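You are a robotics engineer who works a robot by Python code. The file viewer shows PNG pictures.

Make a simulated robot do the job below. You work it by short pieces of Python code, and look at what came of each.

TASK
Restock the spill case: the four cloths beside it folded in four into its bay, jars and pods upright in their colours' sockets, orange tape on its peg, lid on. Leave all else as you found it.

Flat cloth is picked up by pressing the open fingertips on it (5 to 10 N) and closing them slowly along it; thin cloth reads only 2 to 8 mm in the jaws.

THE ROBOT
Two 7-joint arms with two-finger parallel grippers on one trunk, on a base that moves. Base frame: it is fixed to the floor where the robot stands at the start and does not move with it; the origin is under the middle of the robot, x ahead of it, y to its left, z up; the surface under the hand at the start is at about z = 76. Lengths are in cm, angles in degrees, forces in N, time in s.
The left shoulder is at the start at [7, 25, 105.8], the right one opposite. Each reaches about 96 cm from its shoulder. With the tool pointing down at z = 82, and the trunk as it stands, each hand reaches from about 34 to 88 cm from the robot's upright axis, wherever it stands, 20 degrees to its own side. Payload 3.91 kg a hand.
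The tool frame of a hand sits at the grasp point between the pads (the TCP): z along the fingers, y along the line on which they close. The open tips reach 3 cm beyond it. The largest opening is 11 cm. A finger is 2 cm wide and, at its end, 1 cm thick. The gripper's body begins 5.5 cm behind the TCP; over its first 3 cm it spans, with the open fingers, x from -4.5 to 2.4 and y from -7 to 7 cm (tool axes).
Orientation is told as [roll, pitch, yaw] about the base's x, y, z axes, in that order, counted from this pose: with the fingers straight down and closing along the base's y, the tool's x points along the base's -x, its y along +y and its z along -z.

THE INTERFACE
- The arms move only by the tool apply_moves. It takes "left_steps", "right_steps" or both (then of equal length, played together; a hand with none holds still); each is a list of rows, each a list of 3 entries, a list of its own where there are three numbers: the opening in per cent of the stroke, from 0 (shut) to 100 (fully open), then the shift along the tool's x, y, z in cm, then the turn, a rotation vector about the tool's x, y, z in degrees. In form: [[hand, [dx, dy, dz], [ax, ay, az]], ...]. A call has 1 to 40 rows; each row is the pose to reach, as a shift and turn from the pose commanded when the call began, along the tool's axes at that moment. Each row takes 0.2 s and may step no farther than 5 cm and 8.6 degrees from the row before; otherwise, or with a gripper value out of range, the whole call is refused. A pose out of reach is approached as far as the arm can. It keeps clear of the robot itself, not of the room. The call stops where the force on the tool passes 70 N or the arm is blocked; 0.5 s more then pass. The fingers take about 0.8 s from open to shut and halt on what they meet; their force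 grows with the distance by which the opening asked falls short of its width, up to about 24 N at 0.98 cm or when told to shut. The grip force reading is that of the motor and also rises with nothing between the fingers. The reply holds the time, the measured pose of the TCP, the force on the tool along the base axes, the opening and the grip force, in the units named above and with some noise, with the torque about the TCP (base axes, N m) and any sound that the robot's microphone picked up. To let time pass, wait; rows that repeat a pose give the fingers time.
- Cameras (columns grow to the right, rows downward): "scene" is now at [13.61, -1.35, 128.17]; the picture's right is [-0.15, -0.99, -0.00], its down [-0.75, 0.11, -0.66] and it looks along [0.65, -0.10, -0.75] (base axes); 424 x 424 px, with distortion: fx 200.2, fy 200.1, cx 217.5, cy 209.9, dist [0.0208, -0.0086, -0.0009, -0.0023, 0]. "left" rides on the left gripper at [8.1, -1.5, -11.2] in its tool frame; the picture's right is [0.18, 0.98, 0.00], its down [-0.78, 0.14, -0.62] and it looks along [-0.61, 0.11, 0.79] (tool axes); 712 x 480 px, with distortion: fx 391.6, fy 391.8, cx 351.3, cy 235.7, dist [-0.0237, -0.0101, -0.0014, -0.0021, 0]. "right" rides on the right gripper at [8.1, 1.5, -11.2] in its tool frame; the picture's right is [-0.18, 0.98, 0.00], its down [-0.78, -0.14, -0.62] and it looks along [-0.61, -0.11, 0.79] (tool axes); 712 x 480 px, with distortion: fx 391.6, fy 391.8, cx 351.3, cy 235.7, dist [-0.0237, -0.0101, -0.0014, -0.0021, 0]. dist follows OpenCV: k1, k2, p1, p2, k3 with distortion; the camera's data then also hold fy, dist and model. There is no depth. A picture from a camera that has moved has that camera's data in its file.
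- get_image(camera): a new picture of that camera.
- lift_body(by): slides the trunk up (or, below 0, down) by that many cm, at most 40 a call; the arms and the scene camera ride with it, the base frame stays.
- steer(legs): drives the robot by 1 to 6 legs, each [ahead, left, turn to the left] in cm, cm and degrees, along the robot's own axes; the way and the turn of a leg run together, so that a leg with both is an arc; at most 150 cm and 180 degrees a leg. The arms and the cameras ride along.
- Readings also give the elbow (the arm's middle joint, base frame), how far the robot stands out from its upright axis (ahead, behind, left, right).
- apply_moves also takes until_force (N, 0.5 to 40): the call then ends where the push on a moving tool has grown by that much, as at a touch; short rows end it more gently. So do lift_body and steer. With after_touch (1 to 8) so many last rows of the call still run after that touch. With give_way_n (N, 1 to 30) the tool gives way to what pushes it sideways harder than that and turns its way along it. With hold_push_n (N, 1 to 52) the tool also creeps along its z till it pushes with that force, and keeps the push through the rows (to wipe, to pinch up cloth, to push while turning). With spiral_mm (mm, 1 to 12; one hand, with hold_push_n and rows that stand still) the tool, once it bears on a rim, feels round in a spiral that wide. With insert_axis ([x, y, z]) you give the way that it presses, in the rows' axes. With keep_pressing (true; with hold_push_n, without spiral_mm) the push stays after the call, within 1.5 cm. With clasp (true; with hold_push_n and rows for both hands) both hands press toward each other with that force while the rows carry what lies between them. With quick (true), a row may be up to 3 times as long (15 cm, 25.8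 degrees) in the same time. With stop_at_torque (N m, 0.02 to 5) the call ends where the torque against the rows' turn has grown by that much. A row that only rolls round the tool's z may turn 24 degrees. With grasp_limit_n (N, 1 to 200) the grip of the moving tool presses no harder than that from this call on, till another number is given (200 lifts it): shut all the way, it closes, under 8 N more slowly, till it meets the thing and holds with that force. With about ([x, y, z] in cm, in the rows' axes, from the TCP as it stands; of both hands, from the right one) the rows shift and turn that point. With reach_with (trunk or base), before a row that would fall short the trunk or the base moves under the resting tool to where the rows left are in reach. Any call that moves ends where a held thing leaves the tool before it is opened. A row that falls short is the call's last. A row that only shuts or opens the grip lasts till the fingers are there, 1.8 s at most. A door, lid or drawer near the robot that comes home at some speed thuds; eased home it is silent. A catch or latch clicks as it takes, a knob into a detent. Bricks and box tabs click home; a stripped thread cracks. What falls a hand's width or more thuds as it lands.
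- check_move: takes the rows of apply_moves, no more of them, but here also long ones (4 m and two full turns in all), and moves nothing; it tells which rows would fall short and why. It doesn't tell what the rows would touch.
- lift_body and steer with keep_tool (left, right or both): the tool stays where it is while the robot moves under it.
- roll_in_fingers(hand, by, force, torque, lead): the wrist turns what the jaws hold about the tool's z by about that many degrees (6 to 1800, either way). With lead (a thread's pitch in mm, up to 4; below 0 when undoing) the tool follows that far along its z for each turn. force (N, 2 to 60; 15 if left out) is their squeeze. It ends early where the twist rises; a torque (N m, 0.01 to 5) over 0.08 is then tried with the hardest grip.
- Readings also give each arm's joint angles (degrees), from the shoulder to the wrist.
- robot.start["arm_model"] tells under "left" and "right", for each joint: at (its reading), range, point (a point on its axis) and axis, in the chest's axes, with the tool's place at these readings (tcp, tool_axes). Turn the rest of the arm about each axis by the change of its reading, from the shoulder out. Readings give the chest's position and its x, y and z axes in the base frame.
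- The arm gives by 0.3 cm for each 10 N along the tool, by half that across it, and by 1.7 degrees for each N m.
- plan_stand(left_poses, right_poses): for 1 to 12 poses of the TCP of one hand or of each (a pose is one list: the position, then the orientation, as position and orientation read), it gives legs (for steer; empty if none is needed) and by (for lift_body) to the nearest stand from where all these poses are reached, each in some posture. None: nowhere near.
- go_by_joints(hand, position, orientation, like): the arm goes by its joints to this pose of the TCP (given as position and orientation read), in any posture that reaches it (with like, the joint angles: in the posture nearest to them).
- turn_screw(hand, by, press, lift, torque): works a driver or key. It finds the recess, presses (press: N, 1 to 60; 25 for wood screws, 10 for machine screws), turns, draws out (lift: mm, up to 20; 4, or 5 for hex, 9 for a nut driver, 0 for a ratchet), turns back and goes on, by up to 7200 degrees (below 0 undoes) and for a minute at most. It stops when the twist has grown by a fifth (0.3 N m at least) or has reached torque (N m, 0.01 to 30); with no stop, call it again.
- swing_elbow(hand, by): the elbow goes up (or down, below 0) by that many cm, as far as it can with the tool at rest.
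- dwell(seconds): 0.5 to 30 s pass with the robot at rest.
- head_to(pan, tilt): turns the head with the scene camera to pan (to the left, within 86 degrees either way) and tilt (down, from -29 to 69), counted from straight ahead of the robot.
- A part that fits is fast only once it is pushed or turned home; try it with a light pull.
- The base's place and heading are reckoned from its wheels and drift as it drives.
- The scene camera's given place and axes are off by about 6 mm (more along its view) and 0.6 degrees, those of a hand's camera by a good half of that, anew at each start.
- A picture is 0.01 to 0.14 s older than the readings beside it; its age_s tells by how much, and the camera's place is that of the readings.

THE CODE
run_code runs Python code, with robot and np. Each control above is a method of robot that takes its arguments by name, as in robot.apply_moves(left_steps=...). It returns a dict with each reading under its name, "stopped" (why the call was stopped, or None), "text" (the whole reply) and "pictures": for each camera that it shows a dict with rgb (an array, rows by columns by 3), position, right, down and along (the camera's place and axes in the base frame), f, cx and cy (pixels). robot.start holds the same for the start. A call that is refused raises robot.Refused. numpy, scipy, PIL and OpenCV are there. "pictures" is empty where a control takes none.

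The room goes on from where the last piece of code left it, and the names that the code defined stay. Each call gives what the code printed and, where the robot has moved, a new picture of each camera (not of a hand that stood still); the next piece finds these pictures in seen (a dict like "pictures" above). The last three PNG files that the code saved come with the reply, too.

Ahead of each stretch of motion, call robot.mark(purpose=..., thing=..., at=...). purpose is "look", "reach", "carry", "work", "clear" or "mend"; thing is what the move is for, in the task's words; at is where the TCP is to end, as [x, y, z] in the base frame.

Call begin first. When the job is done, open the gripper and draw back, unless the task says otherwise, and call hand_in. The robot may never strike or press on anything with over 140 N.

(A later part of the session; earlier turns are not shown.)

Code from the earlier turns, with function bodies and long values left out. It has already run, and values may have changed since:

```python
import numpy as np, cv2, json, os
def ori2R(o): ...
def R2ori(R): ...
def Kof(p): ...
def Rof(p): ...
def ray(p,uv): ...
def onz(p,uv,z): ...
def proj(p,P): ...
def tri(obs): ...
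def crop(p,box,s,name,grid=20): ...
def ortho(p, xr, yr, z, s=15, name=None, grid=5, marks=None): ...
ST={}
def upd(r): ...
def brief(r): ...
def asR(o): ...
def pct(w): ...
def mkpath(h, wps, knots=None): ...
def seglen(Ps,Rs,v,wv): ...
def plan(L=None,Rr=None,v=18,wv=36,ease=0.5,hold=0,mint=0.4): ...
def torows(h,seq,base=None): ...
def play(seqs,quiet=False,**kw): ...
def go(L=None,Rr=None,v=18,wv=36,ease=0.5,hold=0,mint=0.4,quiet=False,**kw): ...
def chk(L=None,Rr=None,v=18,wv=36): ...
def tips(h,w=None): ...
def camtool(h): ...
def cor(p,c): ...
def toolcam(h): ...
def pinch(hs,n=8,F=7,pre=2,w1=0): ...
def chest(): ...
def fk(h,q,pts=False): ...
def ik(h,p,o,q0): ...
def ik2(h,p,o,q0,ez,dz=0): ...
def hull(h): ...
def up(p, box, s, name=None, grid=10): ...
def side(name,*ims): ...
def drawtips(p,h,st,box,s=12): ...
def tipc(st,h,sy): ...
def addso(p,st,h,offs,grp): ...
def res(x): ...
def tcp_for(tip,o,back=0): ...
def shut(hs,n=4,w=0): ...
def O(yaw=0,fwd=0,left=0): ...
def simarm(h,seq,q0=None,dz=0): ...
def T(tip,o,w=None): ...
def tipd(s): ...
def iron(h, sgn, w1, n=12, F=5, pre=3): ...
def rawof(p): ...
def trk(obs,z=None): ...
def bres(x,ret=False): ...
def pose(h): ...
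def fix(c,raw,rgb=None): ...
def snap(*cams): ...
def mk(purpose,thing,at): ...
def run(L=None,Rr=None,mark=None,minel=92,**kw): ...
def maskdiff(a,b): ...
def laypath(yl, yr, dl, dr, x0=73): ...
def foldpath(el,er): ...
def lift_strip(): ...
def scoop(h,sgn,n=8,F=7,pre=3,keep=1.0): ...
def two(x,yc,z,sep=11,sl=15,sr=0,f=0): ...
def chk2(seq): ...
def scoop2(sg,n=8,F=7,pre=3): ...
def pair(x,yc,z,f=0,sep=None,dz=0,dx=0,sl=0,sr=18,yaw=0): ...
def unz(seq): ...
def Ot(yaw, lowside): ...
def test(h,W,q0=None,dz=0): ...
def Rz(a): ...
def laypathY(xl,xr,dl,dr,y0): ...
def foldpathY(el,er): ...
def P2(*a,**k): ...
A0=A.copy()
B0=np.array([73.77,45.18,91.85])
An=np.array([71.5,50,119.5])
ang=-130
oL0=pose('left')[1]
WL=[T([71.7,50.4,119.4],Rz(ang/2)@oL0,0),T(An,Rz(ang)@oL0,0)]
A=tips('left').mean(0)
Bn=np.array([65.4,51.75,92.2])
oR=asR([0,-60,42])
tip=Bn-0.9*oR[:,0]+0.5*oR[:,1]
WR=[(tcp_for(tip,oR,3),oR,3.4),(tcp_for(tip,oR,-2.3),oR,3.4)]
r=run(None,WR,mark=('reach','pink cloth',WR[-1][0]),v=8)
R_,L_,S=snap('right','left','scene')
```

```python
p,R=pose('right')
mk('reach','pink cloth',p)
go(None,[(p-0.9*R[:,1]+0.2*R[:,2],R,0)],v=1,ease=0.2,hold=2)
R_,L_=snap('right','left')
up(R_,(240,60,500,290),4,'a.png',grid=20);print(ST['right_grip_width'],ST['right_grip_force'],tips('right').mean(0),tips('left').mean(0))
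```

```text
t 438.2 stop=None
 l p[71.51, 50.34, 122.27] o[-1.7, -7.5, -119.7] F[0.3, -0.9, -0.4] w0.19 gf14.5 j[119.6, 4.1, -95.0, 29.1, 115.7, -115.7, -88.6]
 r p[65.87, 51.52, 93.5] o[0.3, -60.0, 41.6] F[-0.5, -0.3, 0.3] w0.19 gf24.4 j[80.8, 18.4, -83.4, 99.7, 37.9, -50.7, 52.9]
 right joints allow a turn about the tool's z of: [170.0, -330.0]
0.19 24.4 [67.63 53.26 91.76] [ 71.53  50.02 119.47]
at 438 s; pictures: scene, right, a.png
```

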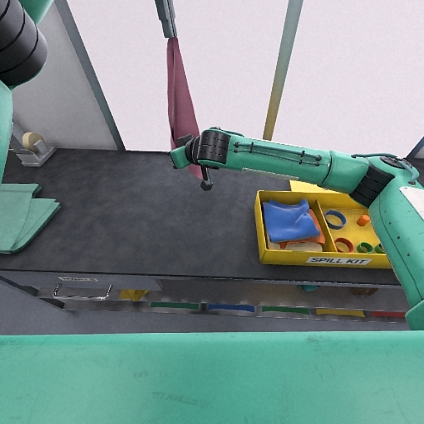

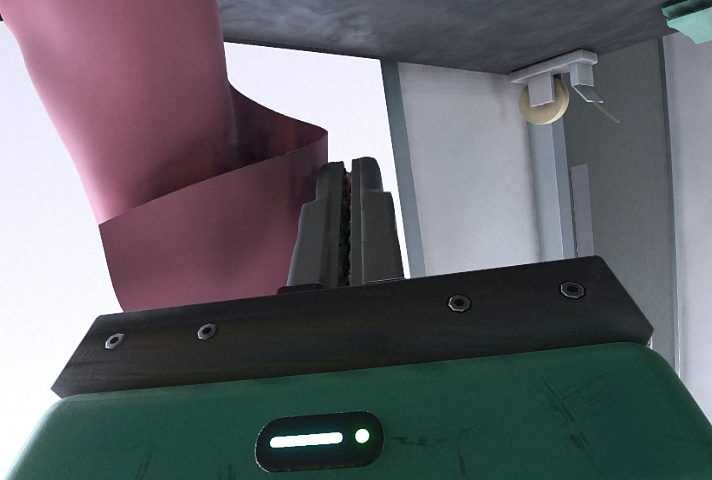

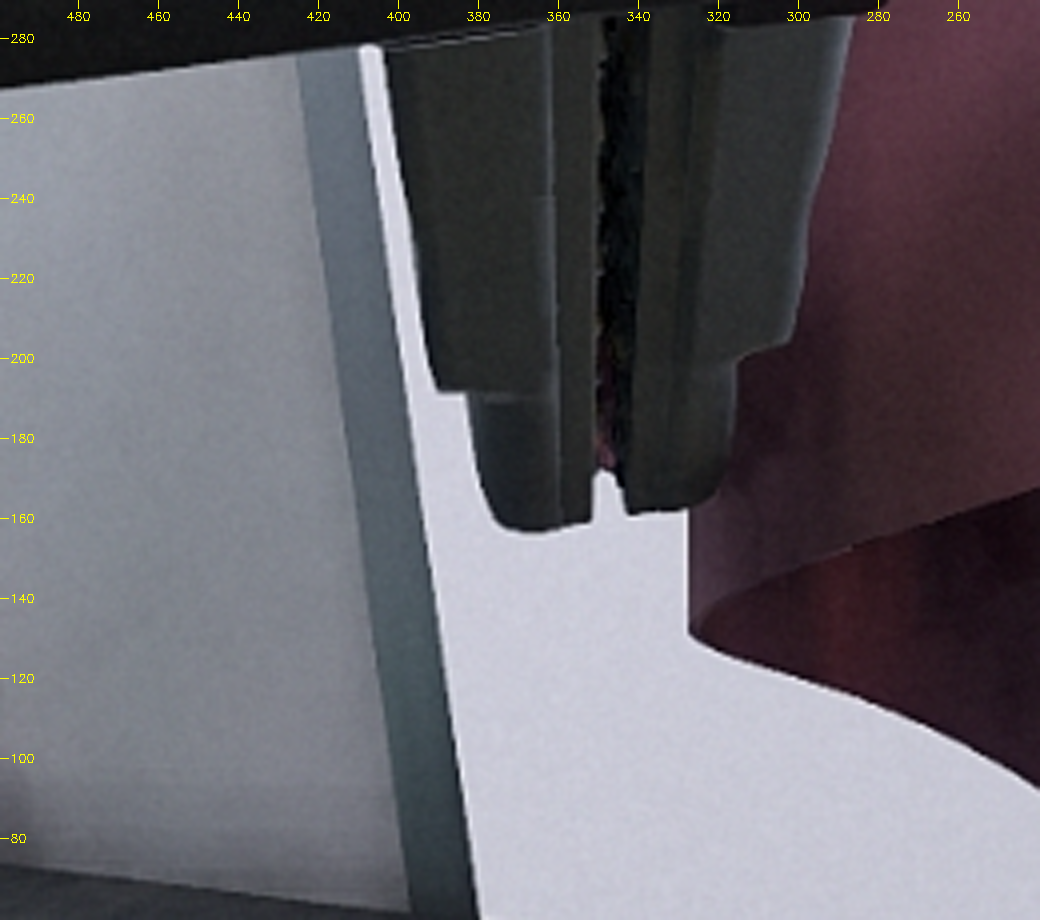

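```python
Y0=61.5
WL=[T([73,53,116.5],O(-82,6,0),0),T([74,58,111.5],O(-40,4,2),0),T([73.8,Y0,108],O(0,2,8),0)]
WR=[T([61,53.5,94.8],asR([0,-50,28]),0),T([52.5,57.5,101],asR([0,-30,12]),0),T([47,Y0,107.6],O(0,5,8),0)]
s=plan(WL,WR,14,36);d=tipd(s);print(d.round(1))
r=None
if d[3:].max()<27.9:
    r=run(WL,WR,mark=('work','pink cloth',WR[-1][0]),v=14,ease=0.9)
if r:
    S,L_,R_=snap('scene','left','right')
    print(tips('left').mean(0),tips('right').mean(0))
    side('a.png',up(L_,(200,0,560,260),2.2,grid=20),up(R_,(180,0,540,260),2.2,grid=20))
```

```text
[28.1 27.7 27.1 26.5 25.9 25.3 24.8 24.3 23.9 23.7 23.7 23.8 23.9 24.3 24.7 25.2 25.8 26.4 26.7 26.8]
rows 20 every row is in reach
left end q [ 123.   17. -120.   54.  118.  -96.   30.] min elbow z 125.9
right end q [  95.  -13.  -59.   79.   84. -112.   91.] min elbow z 100.1
t 443.7 stop=None
 l p[73.41, 61.09, 110.83] o[7.8, -2.3, -0.5] F[-1.3, 0.0, -0.1] w0.19 gf14.4 j[122.0, 19.2, -116.5, 57.2, 114.9, -96.8, 31.4]
 r p[46.83, 60.93, 110.7] o[7.9, -5.3, 0.4] F[1.1, 0.1, -0.9] w0.19 gf23.4 j[106.3, -8.5, -71.6, 80.0, 97.9, -100.1, 90.8]
 left joints allow a turn about the tool's z of: [200.0, -150.0] | right joints allow a turn about the tool's z of: [80.0, -240.0]
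[ 73.82  61.47 108.04] [ 46.93  61.35 107.5 ]
at 444 s; pictures: scene, right, left, a.png
```

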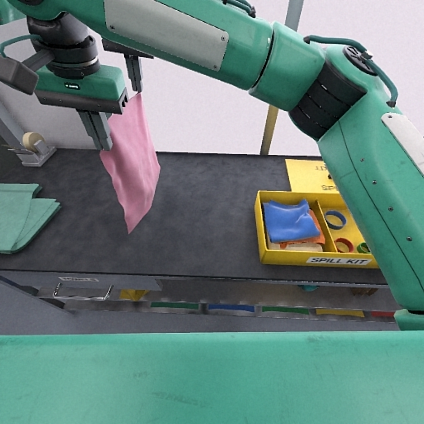

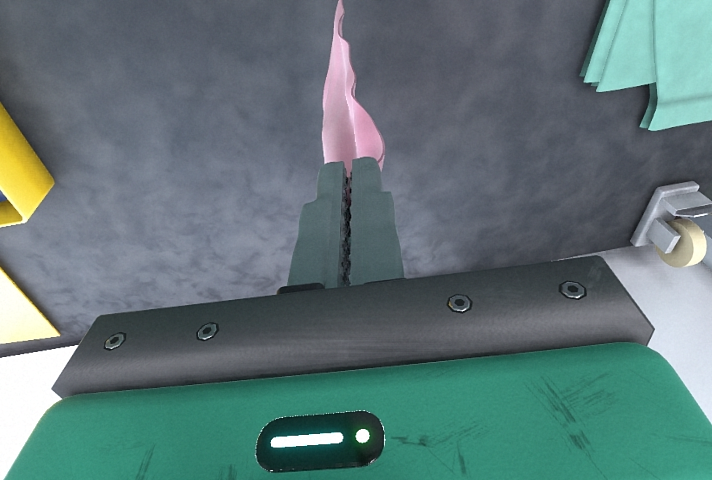

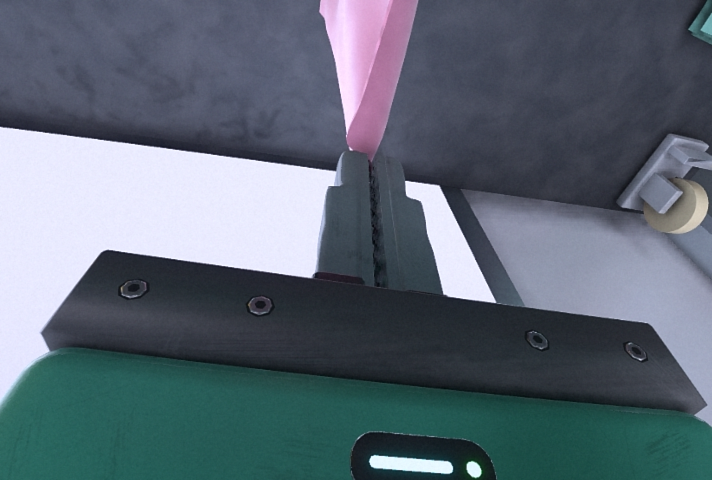

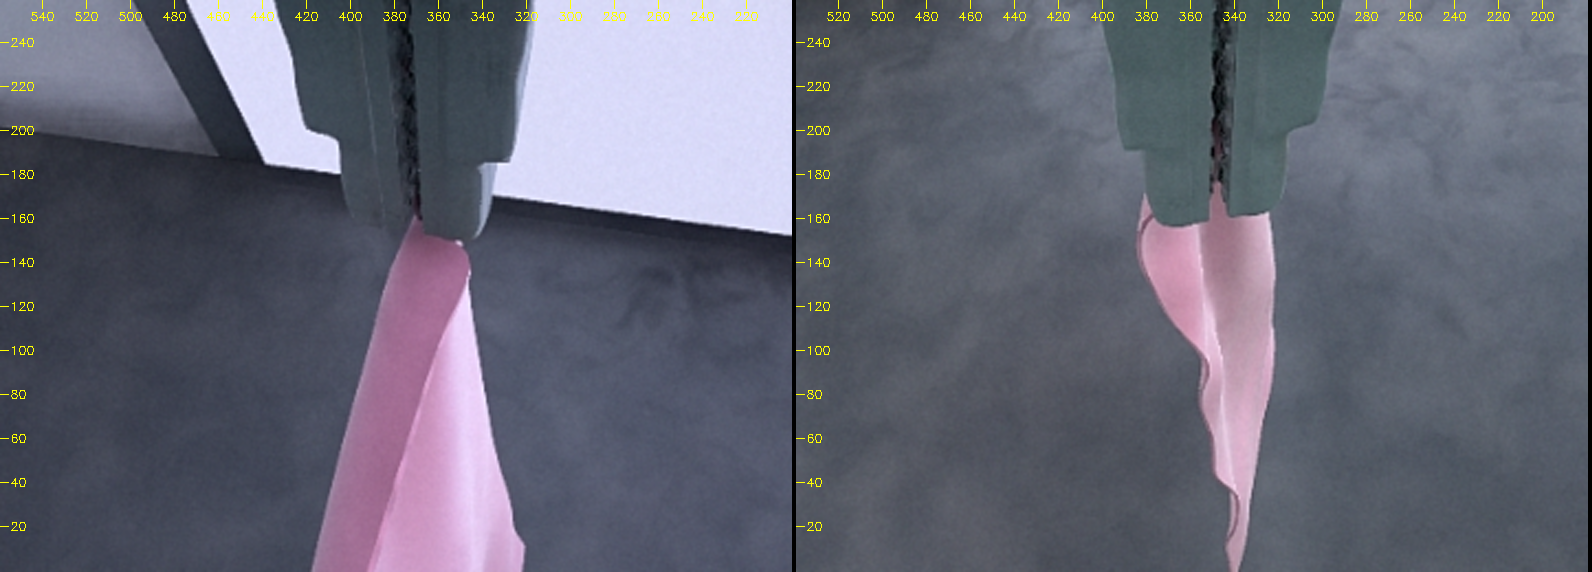

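```python
WL,WR=laypathY(73.7,46.95,1.3,2.2,62)
r=run(WL,WR,mark=('work','pink cloth',WR[-1][0]),v=14,ease=0.6)
S,L_,R_=snap('scene','left','right')
print(tips('left').mean(0),tips('right').mean(0))
side('a.png',ortho(S,(38,84),(24,72),76.2,14,'c.png',5),ortho(L_,(38,84),(24,72),76.2,14),ortho(R_,(38,84),(24,72),76.2,14))
```

```text
rows 15 every row is in reach
left end q [  94.  -16. -120.   30.  110.  -84.   44.] min elbow z 107.7
right end q [ 78.  36. -84. 119.  82. -83.  82.] min elbow z 99.1
t 449.1 stop=None
 l p[73.41, 32.6, 82.15] o[10.1, -1.9, 0.3] F[-0.7, 0.1, -0.1] w0.19 gf14.2 j[94.3, -14.1, -117.9, 34.6, 108.1, -83.4, 46.9]
 r p[46.97, 33.46, 82.49] o[10.5, 0.2, 0.0] F[1.0, -0.1, -0.2] w0.19 gf23.6 j[78.1, 35.4, -84.4, 118.9, 82.1, -83.1, 82.4]
 left joints allow a turn about the tool's z of: [210.0, -130.0] | right joints allow a turn about the tool's z of: [90.0, -250.0]
[73.8  33.1  79.37] [46.79 34.01 79.3 ]
at 449 s; pictures: scene, right, left, c.png
```

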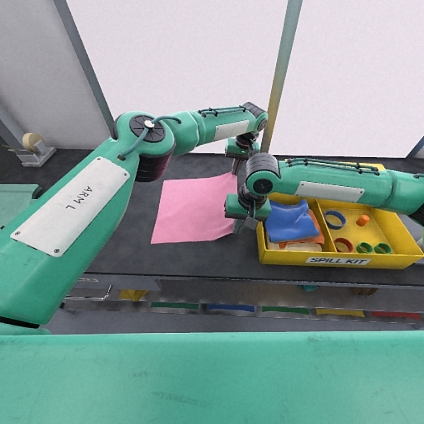

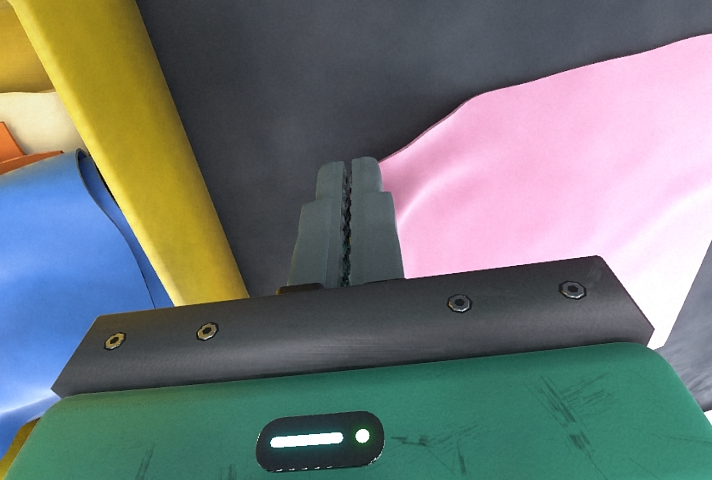

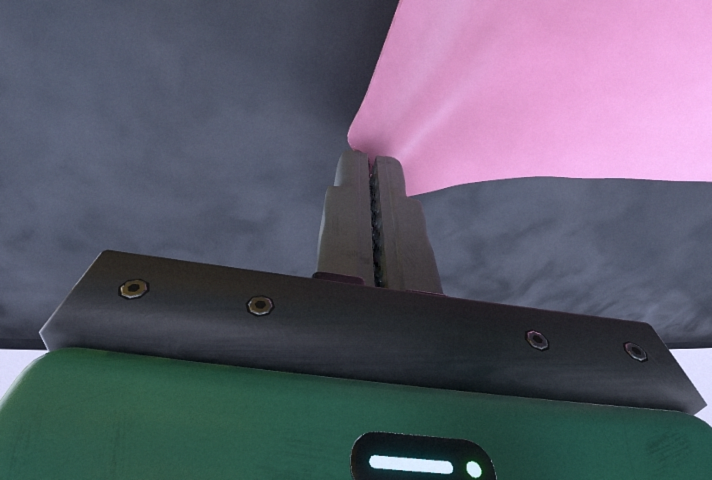

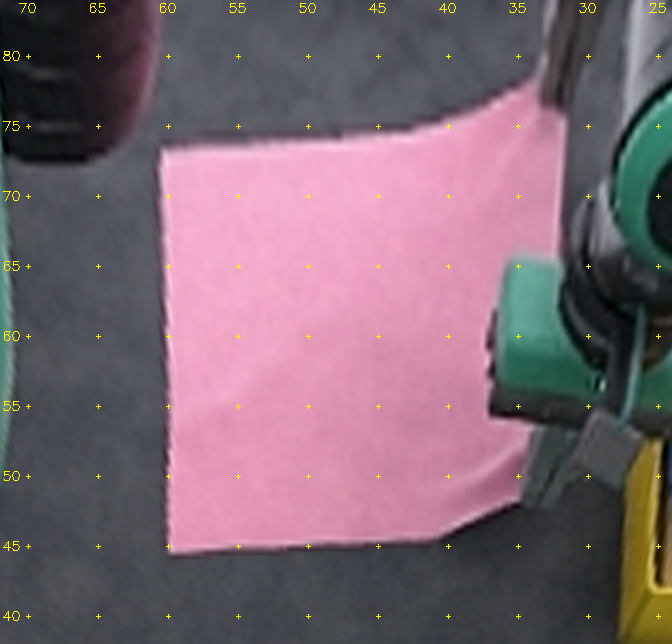

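```python
WL,WR=foldpathY((72.1,58.7),(45.35,56.2))
r=run(WL,WR,mark=('work','pink cloth',WR[-1][0]),v=12,ease=0.6)
S,L_,R_=snap('scene','left','right')
print(tips('left').mean(0),tips('right').mean(0))
side('a.png',ortho(L_,(64,82),(48,68),76.3,35,'c.png',2),ortho(R_,(38,56),(48,68),76.3,35,'b.png',2))
```

```text
rows 12 every row is in reach
left end q [  93.   33. -108.   70.  116.  -64.   29.] min elbow z 107.3
right end q [  85.  -14.  -97.   78.   87. -103.   93.] min elbow z 99.5
t 453.6 stop=None
 l p[71.81, 59.77, 80.04] o[-19.7, 0.1, 0.0] F[-0.5, -0.3, 0.0] w0.19 gf14.5 j[94.3, 33.4, -110.3, 71.7, 116.8, -63.2, 30.2]
 r p[45.67, 57.15, 80.37] o[-20.2, -0.3, -0.1] F[0.4, -0.2, -0.5] w0.19 gf23.6 j[87.7, -14.2, -99.5, 78.9, 90.2, -101.0, 93.4]
 left joints allow a turn about the tool's z of: [200.0, -160.0] | right joints allow a turn about the tool's z of: [80.0, -260.0]
[72.1  58.73 77.39] [45.51 56.12 77.31]
at 454 s; pictures: scene, right, left, c.png, b.png, a.png
```

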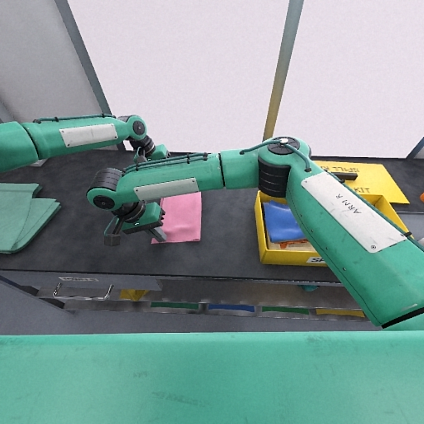

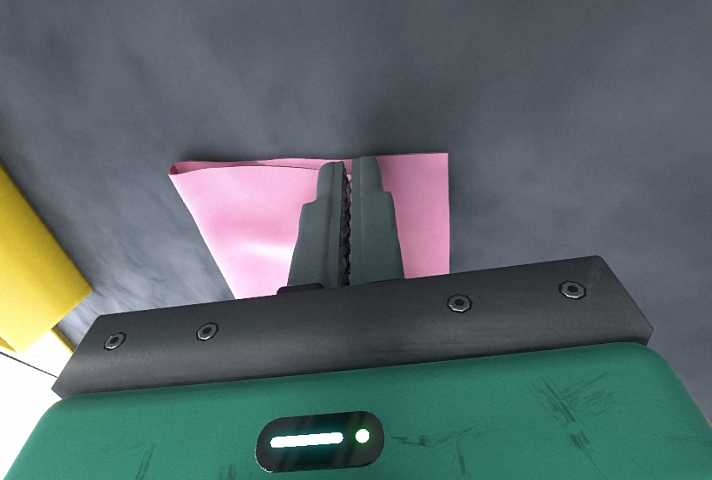

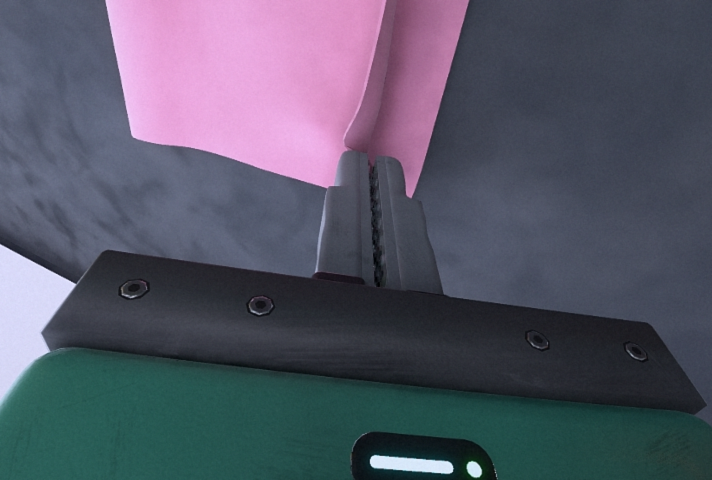

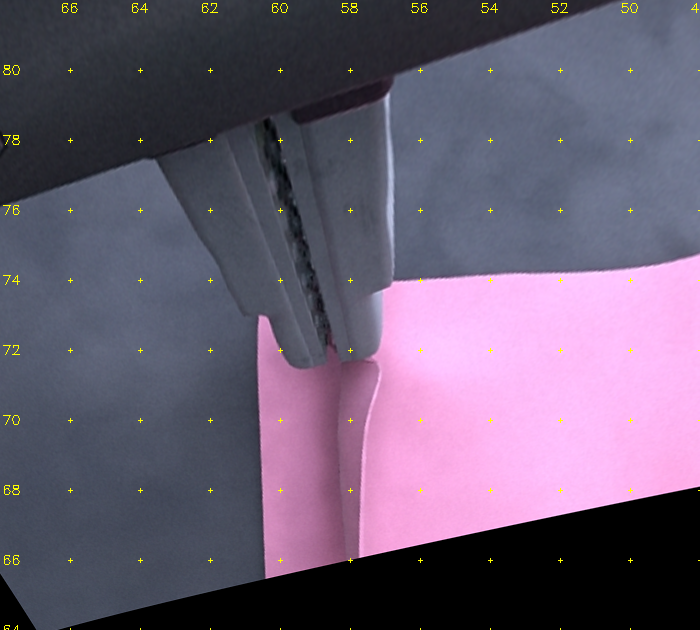

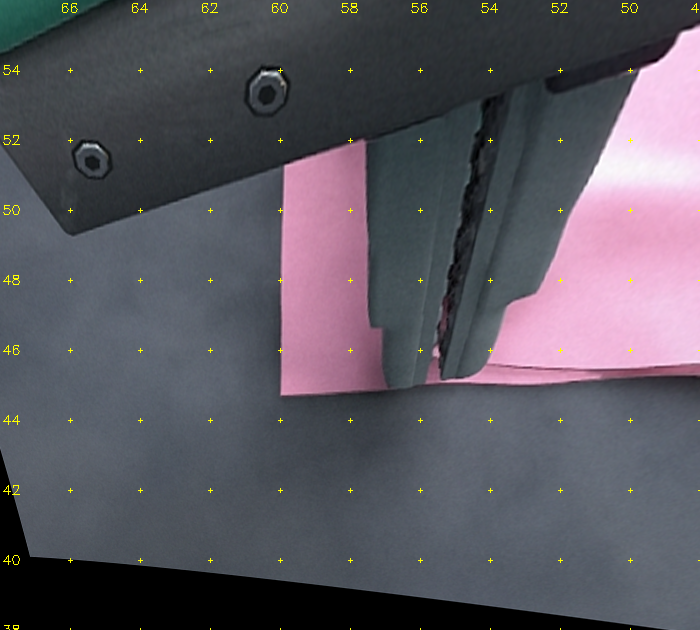

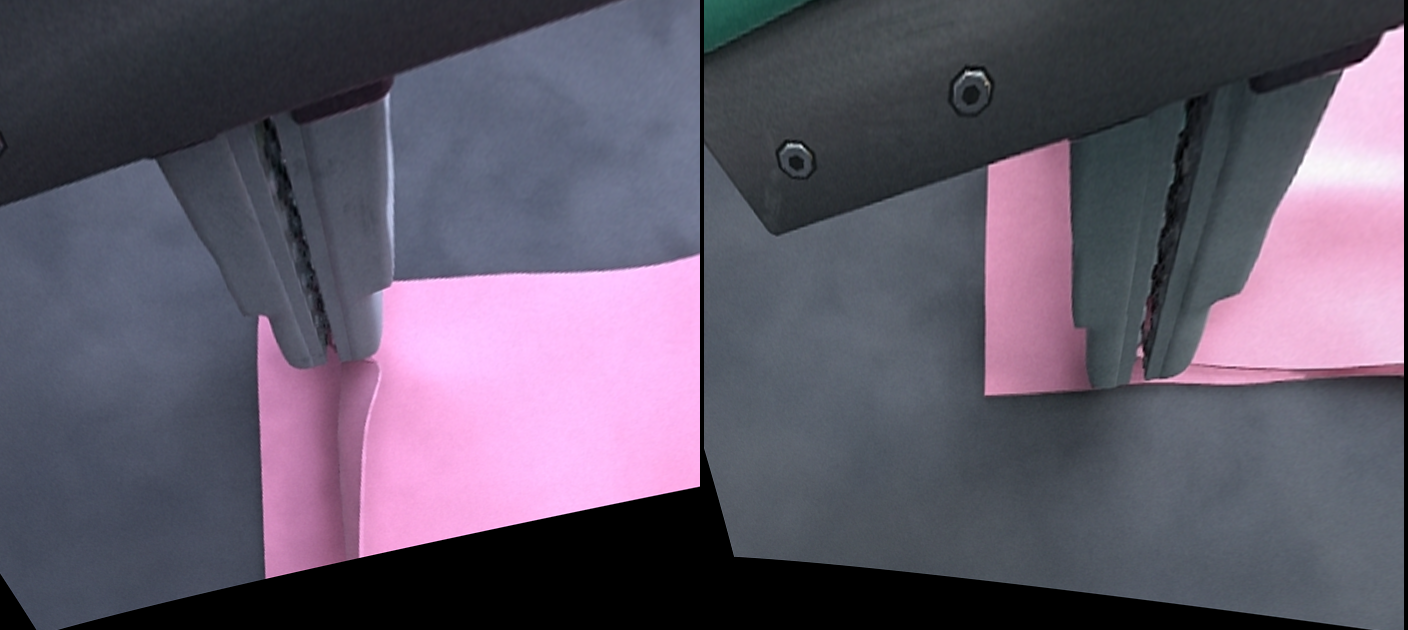

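```python
tl=tips('left').mean(0);tr=tips('right').mean(0)
o=O(0,0,-20)
WL=[T(tl+[0,1.0,0.1],o,2.4),T(tl+[0,3.0,2.5],O(0,0,-18),2.6),T(tl+[-1,4,6.5],O(-8,0,-12),2.8),T([62,63,86],O(-45,2,-4),4),T([45.6,57.8,81.5],O(-90,3,0),4.2)]
WR=[T(tr+[0,1.0,0.1],o,2.4),T(tr+[0,1.8,3],O(0,0,-18),2.6),T(tr+[0,0.5,7.5],O(8,0,-12),2.8),T([45.5,47.5,86],O(55,2,8),4),T([45.6,47.6,81.5],O(90,4,18),4.2)]
mk('clear','pink cloth',WR[0][0])
go(WL[:1],WR[:1],v=2,ease=0.2,quiet=True)
r=run(WL[1:],WR[1:],mark=('reach','pink cloth',WR[-1][0]),v=14,ease=0.6)
S,L_,R_=snap('scene','left','right')
print(tips('left').mean(0),tips('right').mean(0))
ortho(S,(38,82),(40,66),76.3,18,'c.png',5)
side('a.png',ortho(L_,(40,60),(42,64),76.4,32,None,2),ortho(R_,(40,60),(42,64),76.4,32,None,2))
ortho(R_,(40,78),(42,64),76.4,22,'b.png',2);
```

```text
rows 19 every row is in reach
left end q [ 108.   44. -115.  127.   90.  -72.   -9.] min elbow z 107.8
right end q [ 83.  20. -89. 115.  78. -74.   4.] min elbow z 101.5
t 459.4 stop=None
 l p[45.13, 57.81, 84.2] o[3.0, 0.0, -90.2] F[0.0, -0.5, -0.1] w4.26 gf0.1 j[108.8, 44.4, -116.5, 127.8, 89.4, -71.2, -8.9]
 r p[45.63, 46.58, 84.55] o[-3.9, -18.4, 91.0] F[-0.7, -0.8, 0.1] w4.22 gf0.0 j[83.0, 19.9, -88.3, 114.7, 78.3, -74.0, 4.5]
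 left joints allow a turn about the tool's z of: [160.0, -180.0] | right joints allow a turn about the tool's z of: [180.0, -170.0]
[45.58 57.78 81.38] [45.64 47.53 81.47]
at 459 s; pictures: scene, right, left, c.png, a.png, b.png
```

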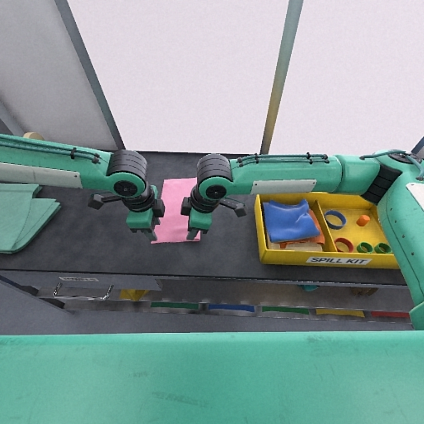

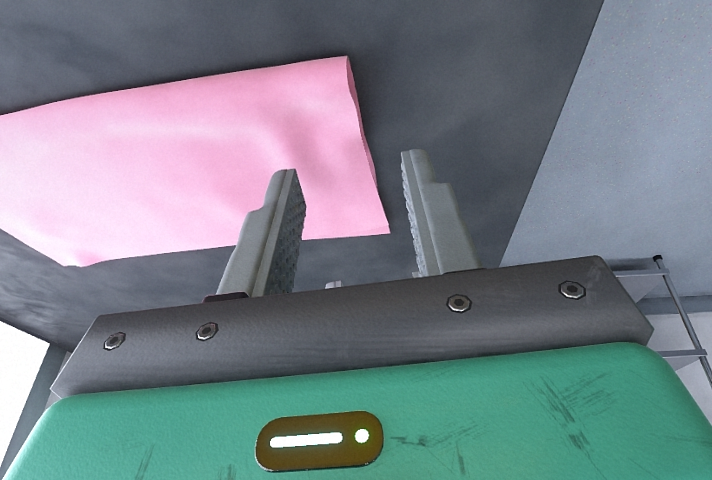

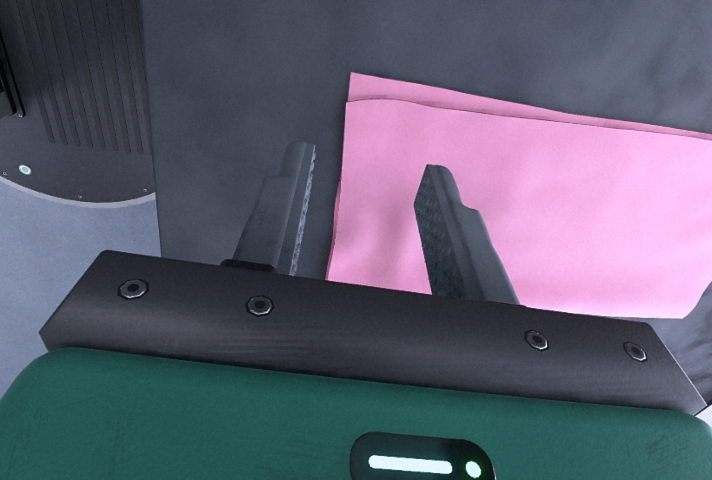

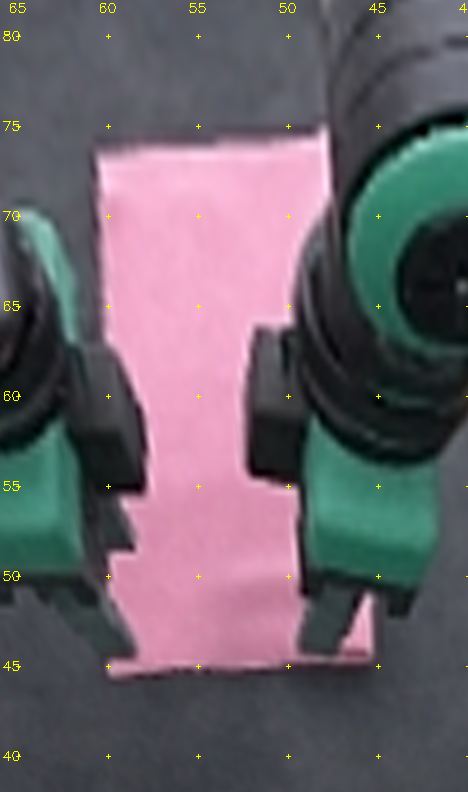

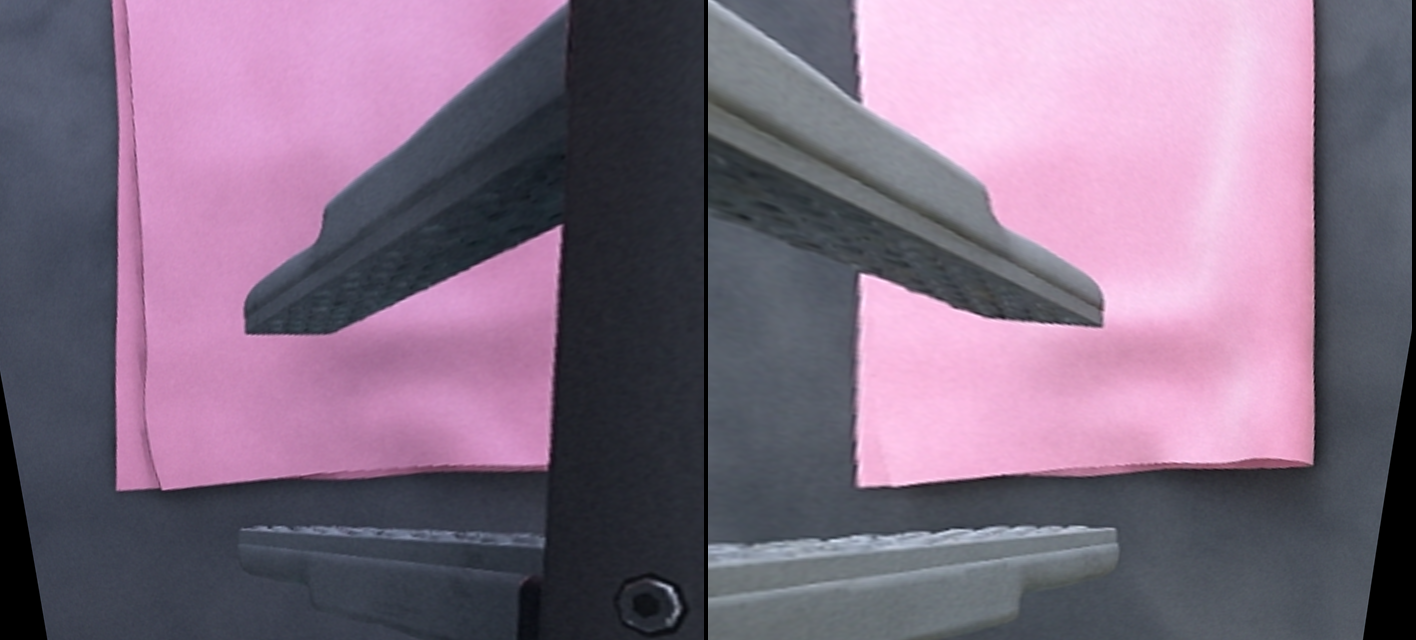

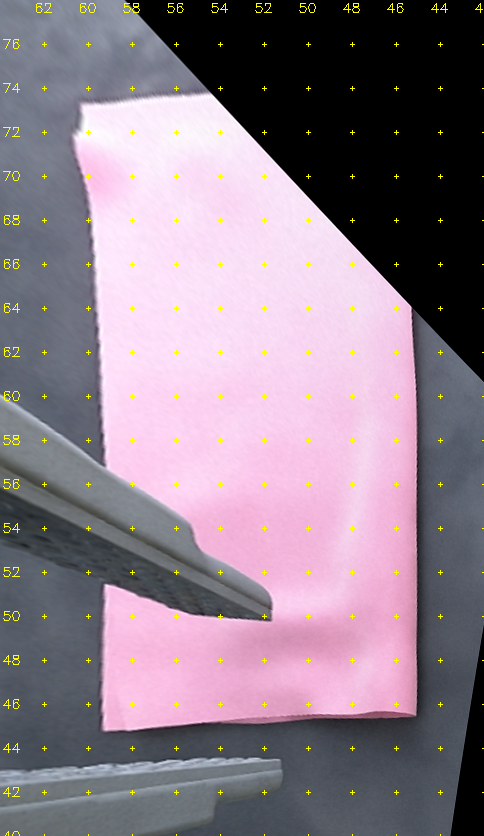

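```python
WL=[T([45.45,57.6,76.7],O(-90,3.5,-4),3.8)];WR=[T([46.1,47.4,76.95],O(90,5,14),3.8)]
r=run(WL,WR,mark=('reach','pink cloth',WR[-1][0]),v=6,ease=0.5)
L0,R0_=snap('left','right')
if r: r=scoop2({'left':1,'right':-1})
S,L_,R_=snap('scene','left','right')
side('b.png',up(L0,(240,40,520,260),2.8,grid=20),up(R0_,(200,40,480,260),2.8,grid=20))
side('a.png',up(L_,(240,40,520,260),2.8,grid=20),up(R_,(200,40,480,260),2.8,grid=20))
```

```text
rows 5 every row is in reach
left end q [ 103.   45. -119.  127.   83.  -65.   -9.] min elbow z 111.9
right end q [ 81.  18. -93. 112.  74. -74.   5.] min elbow z 100.0
t 461.2 stop=None
 l p[44.97, 57.84, 79.5] o[3.6, -3.7, -90.1] F[0.2, -0.7, -0.2] w3.97 gf0.0 j[103.5, 45.6, -119.2, 127.7, 82.2, -64.8, -7.9]
 r p[46.02, 46.75, 80.07] o[-5.1, -13.7, 91.4] F[-0.5, -0.7, 0.2] w3.90 gf0.0 j[81.0, 17.5, -92.6, 112.0, 73.8, -75.0, 4.7]
 left joints allow a turn about the tool's z of: [160.0, -180.0] | right joints allow a turn about the tool's z of: [190.0, -180.0]
t 464.6 stop=None
 l p[46.16, 57.77, 79.03] o[4.3, -4.0, -90.0] F[4.0, -0.9, 7.0] w0.61 gf8.9 j[102.6, 45.4, -118.8, 125.9, 81.5, -64.2, -8.8]
 r p[47.22, 46.97, 79.4] o[-5.4, -13.8, 91.2] F[3.0, 0.1, 7.1] w0.45 gf6.4 j[80.4, 17.2, -92.7, 109.9, 73.3, -74.4, 3.2]
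 left joints allow a turn about the tool's z of: [160.0, -180.0] | right joints allow a turn about the tool's z of: [190.0, -180.0]
at 465 s; pictures: scene, right, left, b.png, a.png
```

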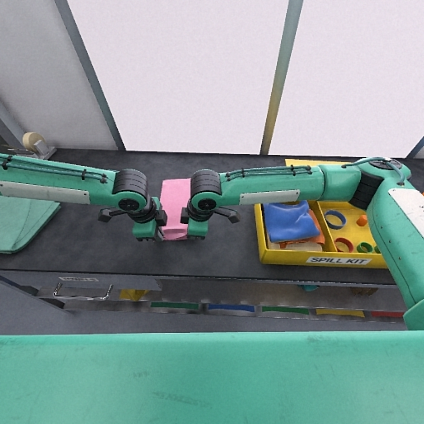

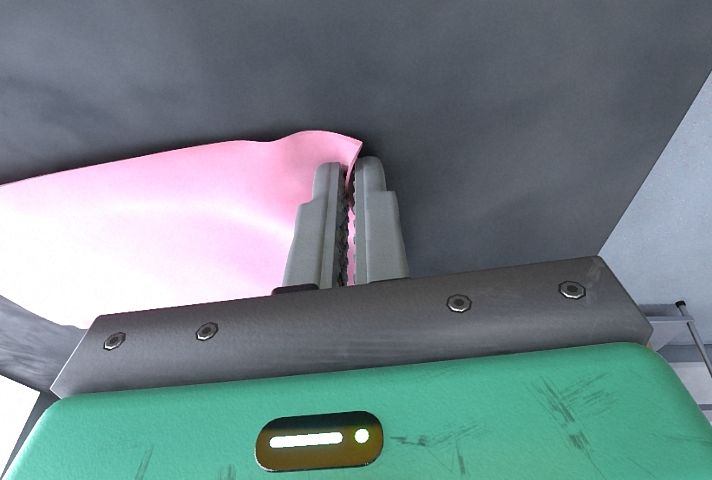

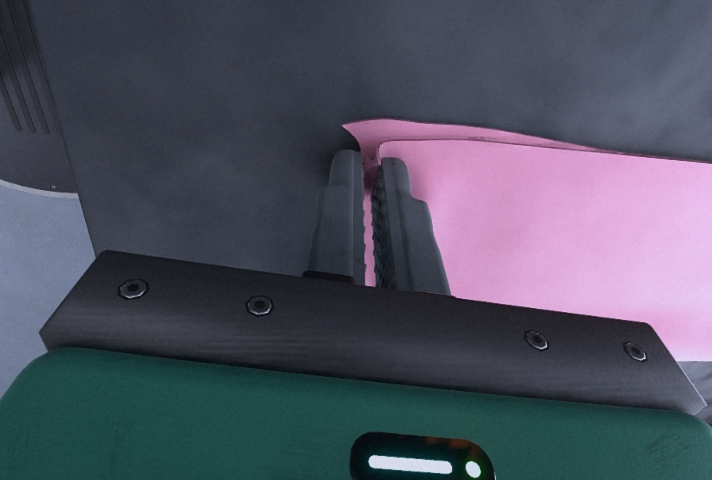

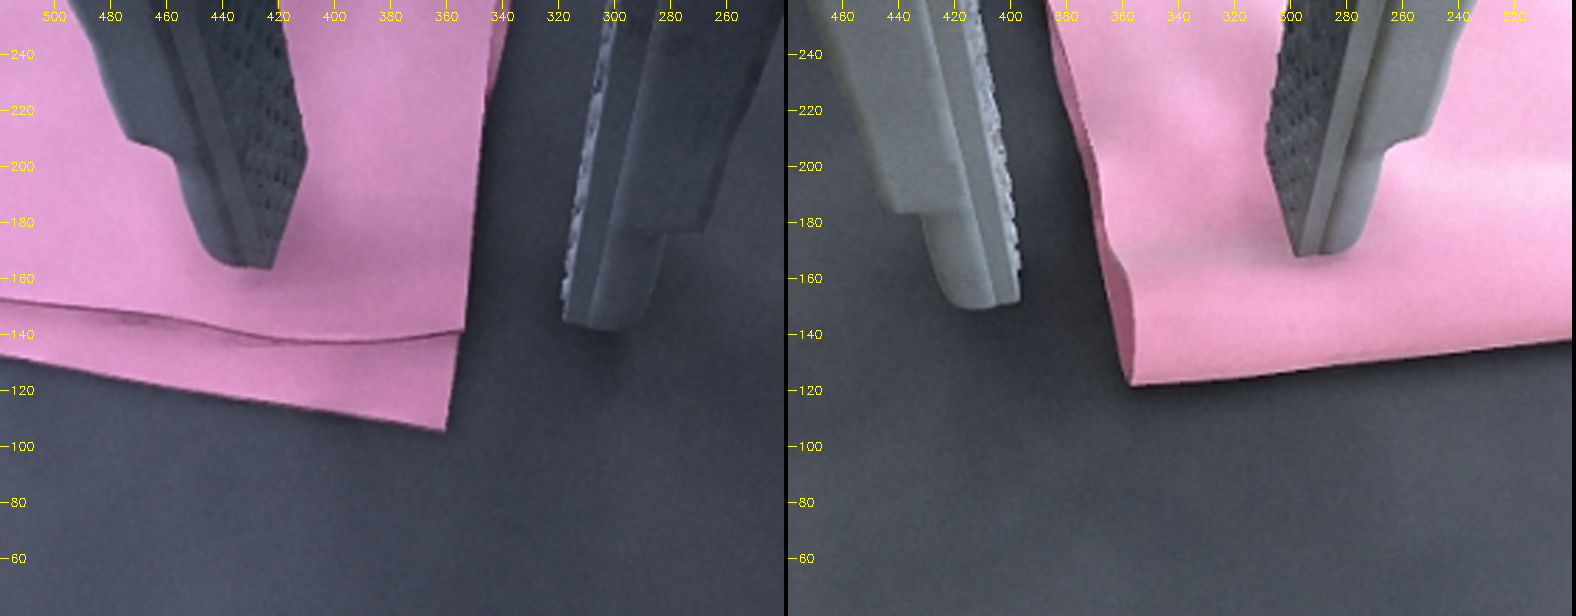

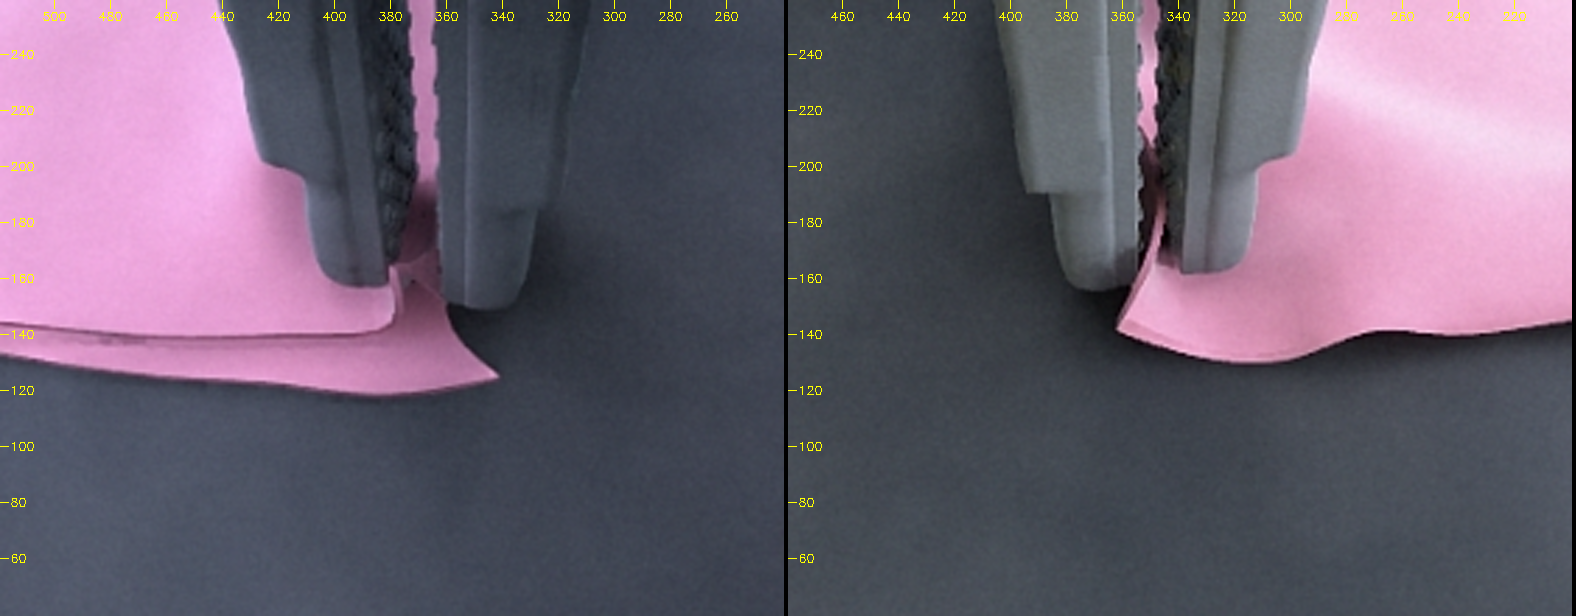

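```python
print(tips('left').mean(0),tips('right').mean(0))
k=dict(sep=9.85,sl=4,sr=14)
seq=[P2(47.2,52.6,78.5,4.5,dx=-0.55,**k),P2(50,52.6,86,8,dx=-0.4,**k),P2(56,51.5,98,15,dx=-0.2,**k),P2(58.5,45,109,20,**k),P2(56.5,30,113.5,17,yaw=-1.5,**k),P2(53.5,17.3,112.3,15,yaw=-2.5,**k)]
WL,WR=unz(seq)
r=run(WL,WR,mark=('carry','pink cloth',WR[-1][0]),v=14,ease=1.2)
if r:
    upd(robot.dwell(seconds=1.0))
    S,L_,R_=snap('scene','left','right')
    print(tips('left').mean(0),tips('right').mean(0))
    side('a.png',crop(S,(250,90,370,260),5,None,10),crop(L_,(120,0,460,240),2.5,None,20))
```

```text
[46.68 57.53 76.22] [47.31 47.69 76.26]
rows 21 every row is in reach
left end q [127.  -6. -95.  72. 114. -86. -15.] min elbow z 111.9
right end q [ 105.   58.  -66.  106.  106. -102.  -35.] min elbow z 99.7
t 471.8 stop=None
 l p[52.78, 22.45, 114.64] o[14.4, -3.7, -93.4] F[0.2, -0.1, -0.4] w0.22 gf23.9 j[127.1, -4.7, -94.6, 74.1, 114.4, -85.8, -14.1]
 r p[52.79, 11.81, 115.02] o[-15.5, -13.6, 91.7] F[-0.4, -0.6, -0.2] w0.19 gf24.2 j[105.5, 57.5, -66.6, 106.6, 105.6, -101.6, -35.2]
 left joints allow a turn about the tool's z of: [160.0, -210.0] | right joints allow a turn about the tool's z of: [210.0, -140.0]
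[ 53.8   22.16 111.91] [ 53.36  12.45 111.97]
at 473 s; pictures: scene, right, left, a.png
```

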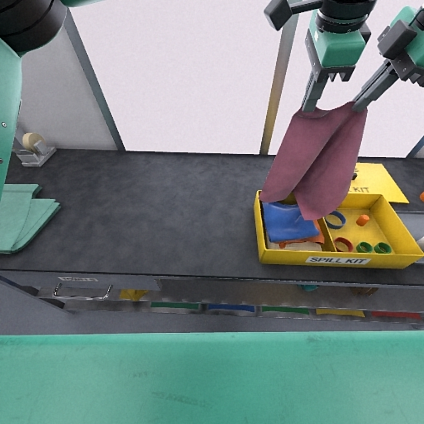

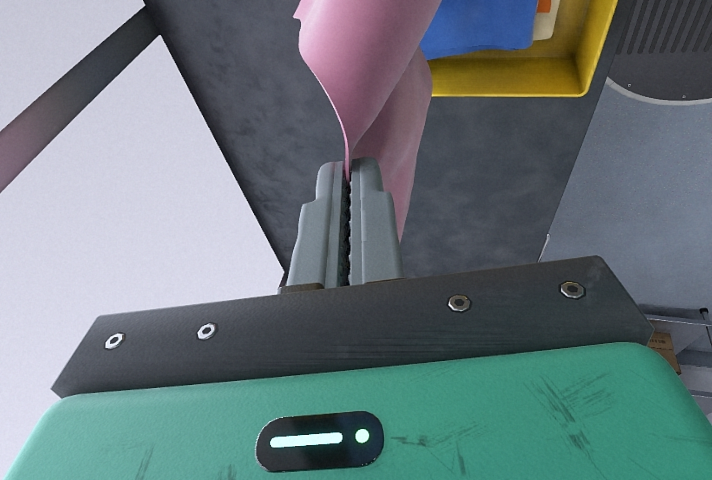

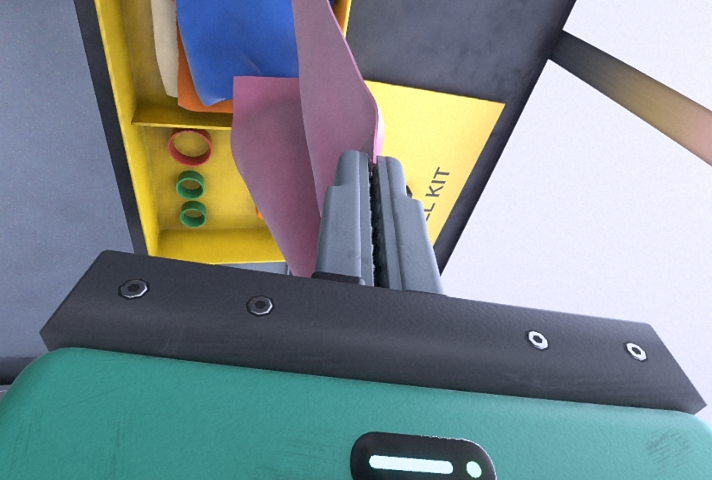

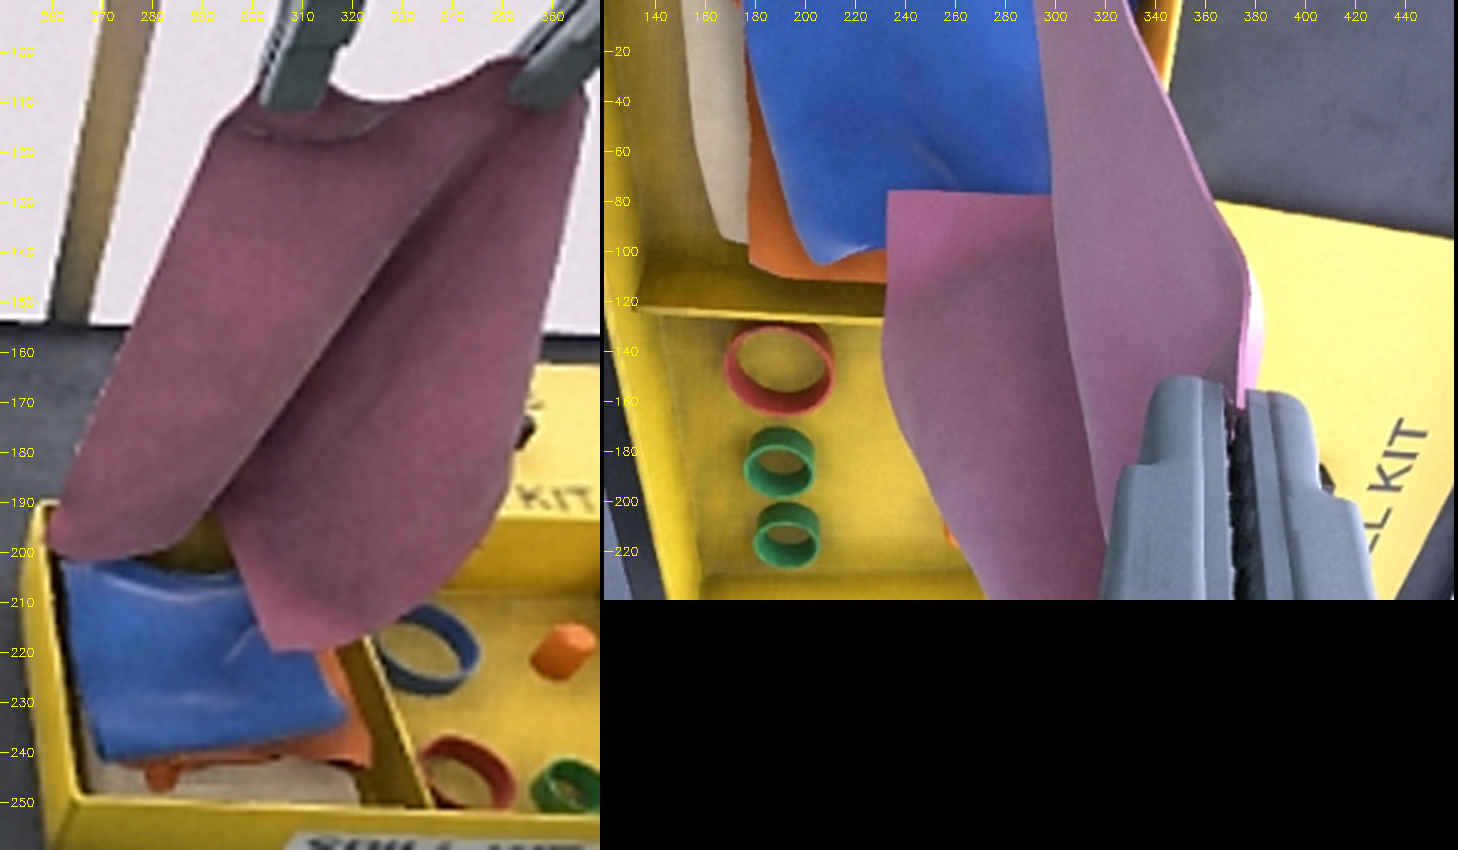

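```python
k=dict(sep=9.85,sl=4,sr=14)
WL,WR=unz([P2(58,24,116,15,**k),P2(66,42,116,12,**k)])
r=run(WL,WR,mark=('mend','pink cloth',WR[-1][0]),v=15,ease=0.8)
if r:
    pr,Rr_=pose('right')
    go(None,[(pr+[0,-0.3,0.3],Rr_,3)],v=1,ease=0.2,quiet=True)
    WL=[T([69,49,118.5],O(-65,10,-2),0),T([71.5,51,119.5],O(-25,8),0)]
    WR=[([59,27,115],[-10,-30,70],4),([49,33,100],[0,-56,22],4.5)]
    r=run(WL,WR,mark=('mend','pink cloth',WR[-1][0]),v=15,ease=0.9)
    upd(robot.dwell(seconds=3))
    S,L_,R_=snap('scene','left','right');print(ST['left_grip_width'],ST['left_grip_force'])
    side('a.png',crop(S,(130,30,240,200),4.6,None,10),up(R_,(200,0,560,300),2.6,grid=20))
```

```text
rows 11 every row is in reach
left end q [124.  19. -98.  71. 113. -93. -38.] min elbow z 127.7
right end q [110.  18. -73.  71.  99. -99. -33.] min elbow z 113.1
t 478.2 stop=None
 l p[65.11, 47.05, 118.7] o[11.9, -4.1, -91.1] F[0.0, -0.6, -0.7] w0.22 gf24.2 j[124.8, 19.6, -97.5, 73.0, 112.8, -93.2, -36.6]
 r p[65.67, 36.25, 119.04] o[-12.2, -13.5, 93.0] F[-0.7, -0.8, -0.3] w0.19 gf24.2 j[109.7, 17.9, -72.4, 71.5, 98.8, -99.8, -33.3]
 left joints allow a turn about the tool's z of: [130.0, -230.0] | right joints allow a turn about the tool's z of: [210.0, -130.0]
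rows 14 every row is in reach
left end q [ 126.   10. -106.   47.  117. -101.   11.] min elbow z 127.7
right end q [ 88.  41. -79. 140.  42. -84.  76.] min elbow z 105.5
t 483.8 stop=None
 l p[70.78, 50.97, 122.35] o[3.7, -7.5, -25.2] F[-0.3, -0.1, -0.6] w0.22 gf23.6 j[126.8, 11.9, -105.9, 50.5, 117.2, -100.5, 12.5]
 r p[49.17, 33.11, 100.24] o[0.6, -56.1, 21.4] F[0.0, -0.5, 0.0] w4.38 gf0.0 j[87.6, 40.3, -77.4, 140.2, 42.5, -84.8, 76.5]
 left joints allow a turn about the tool's z of: [180.0, -170.0] | right joints allow a turn about the tool's z of: [150.0, -310.0]
0.22 23.9
at 487 s; pictures: scene, right, left, a.png
```

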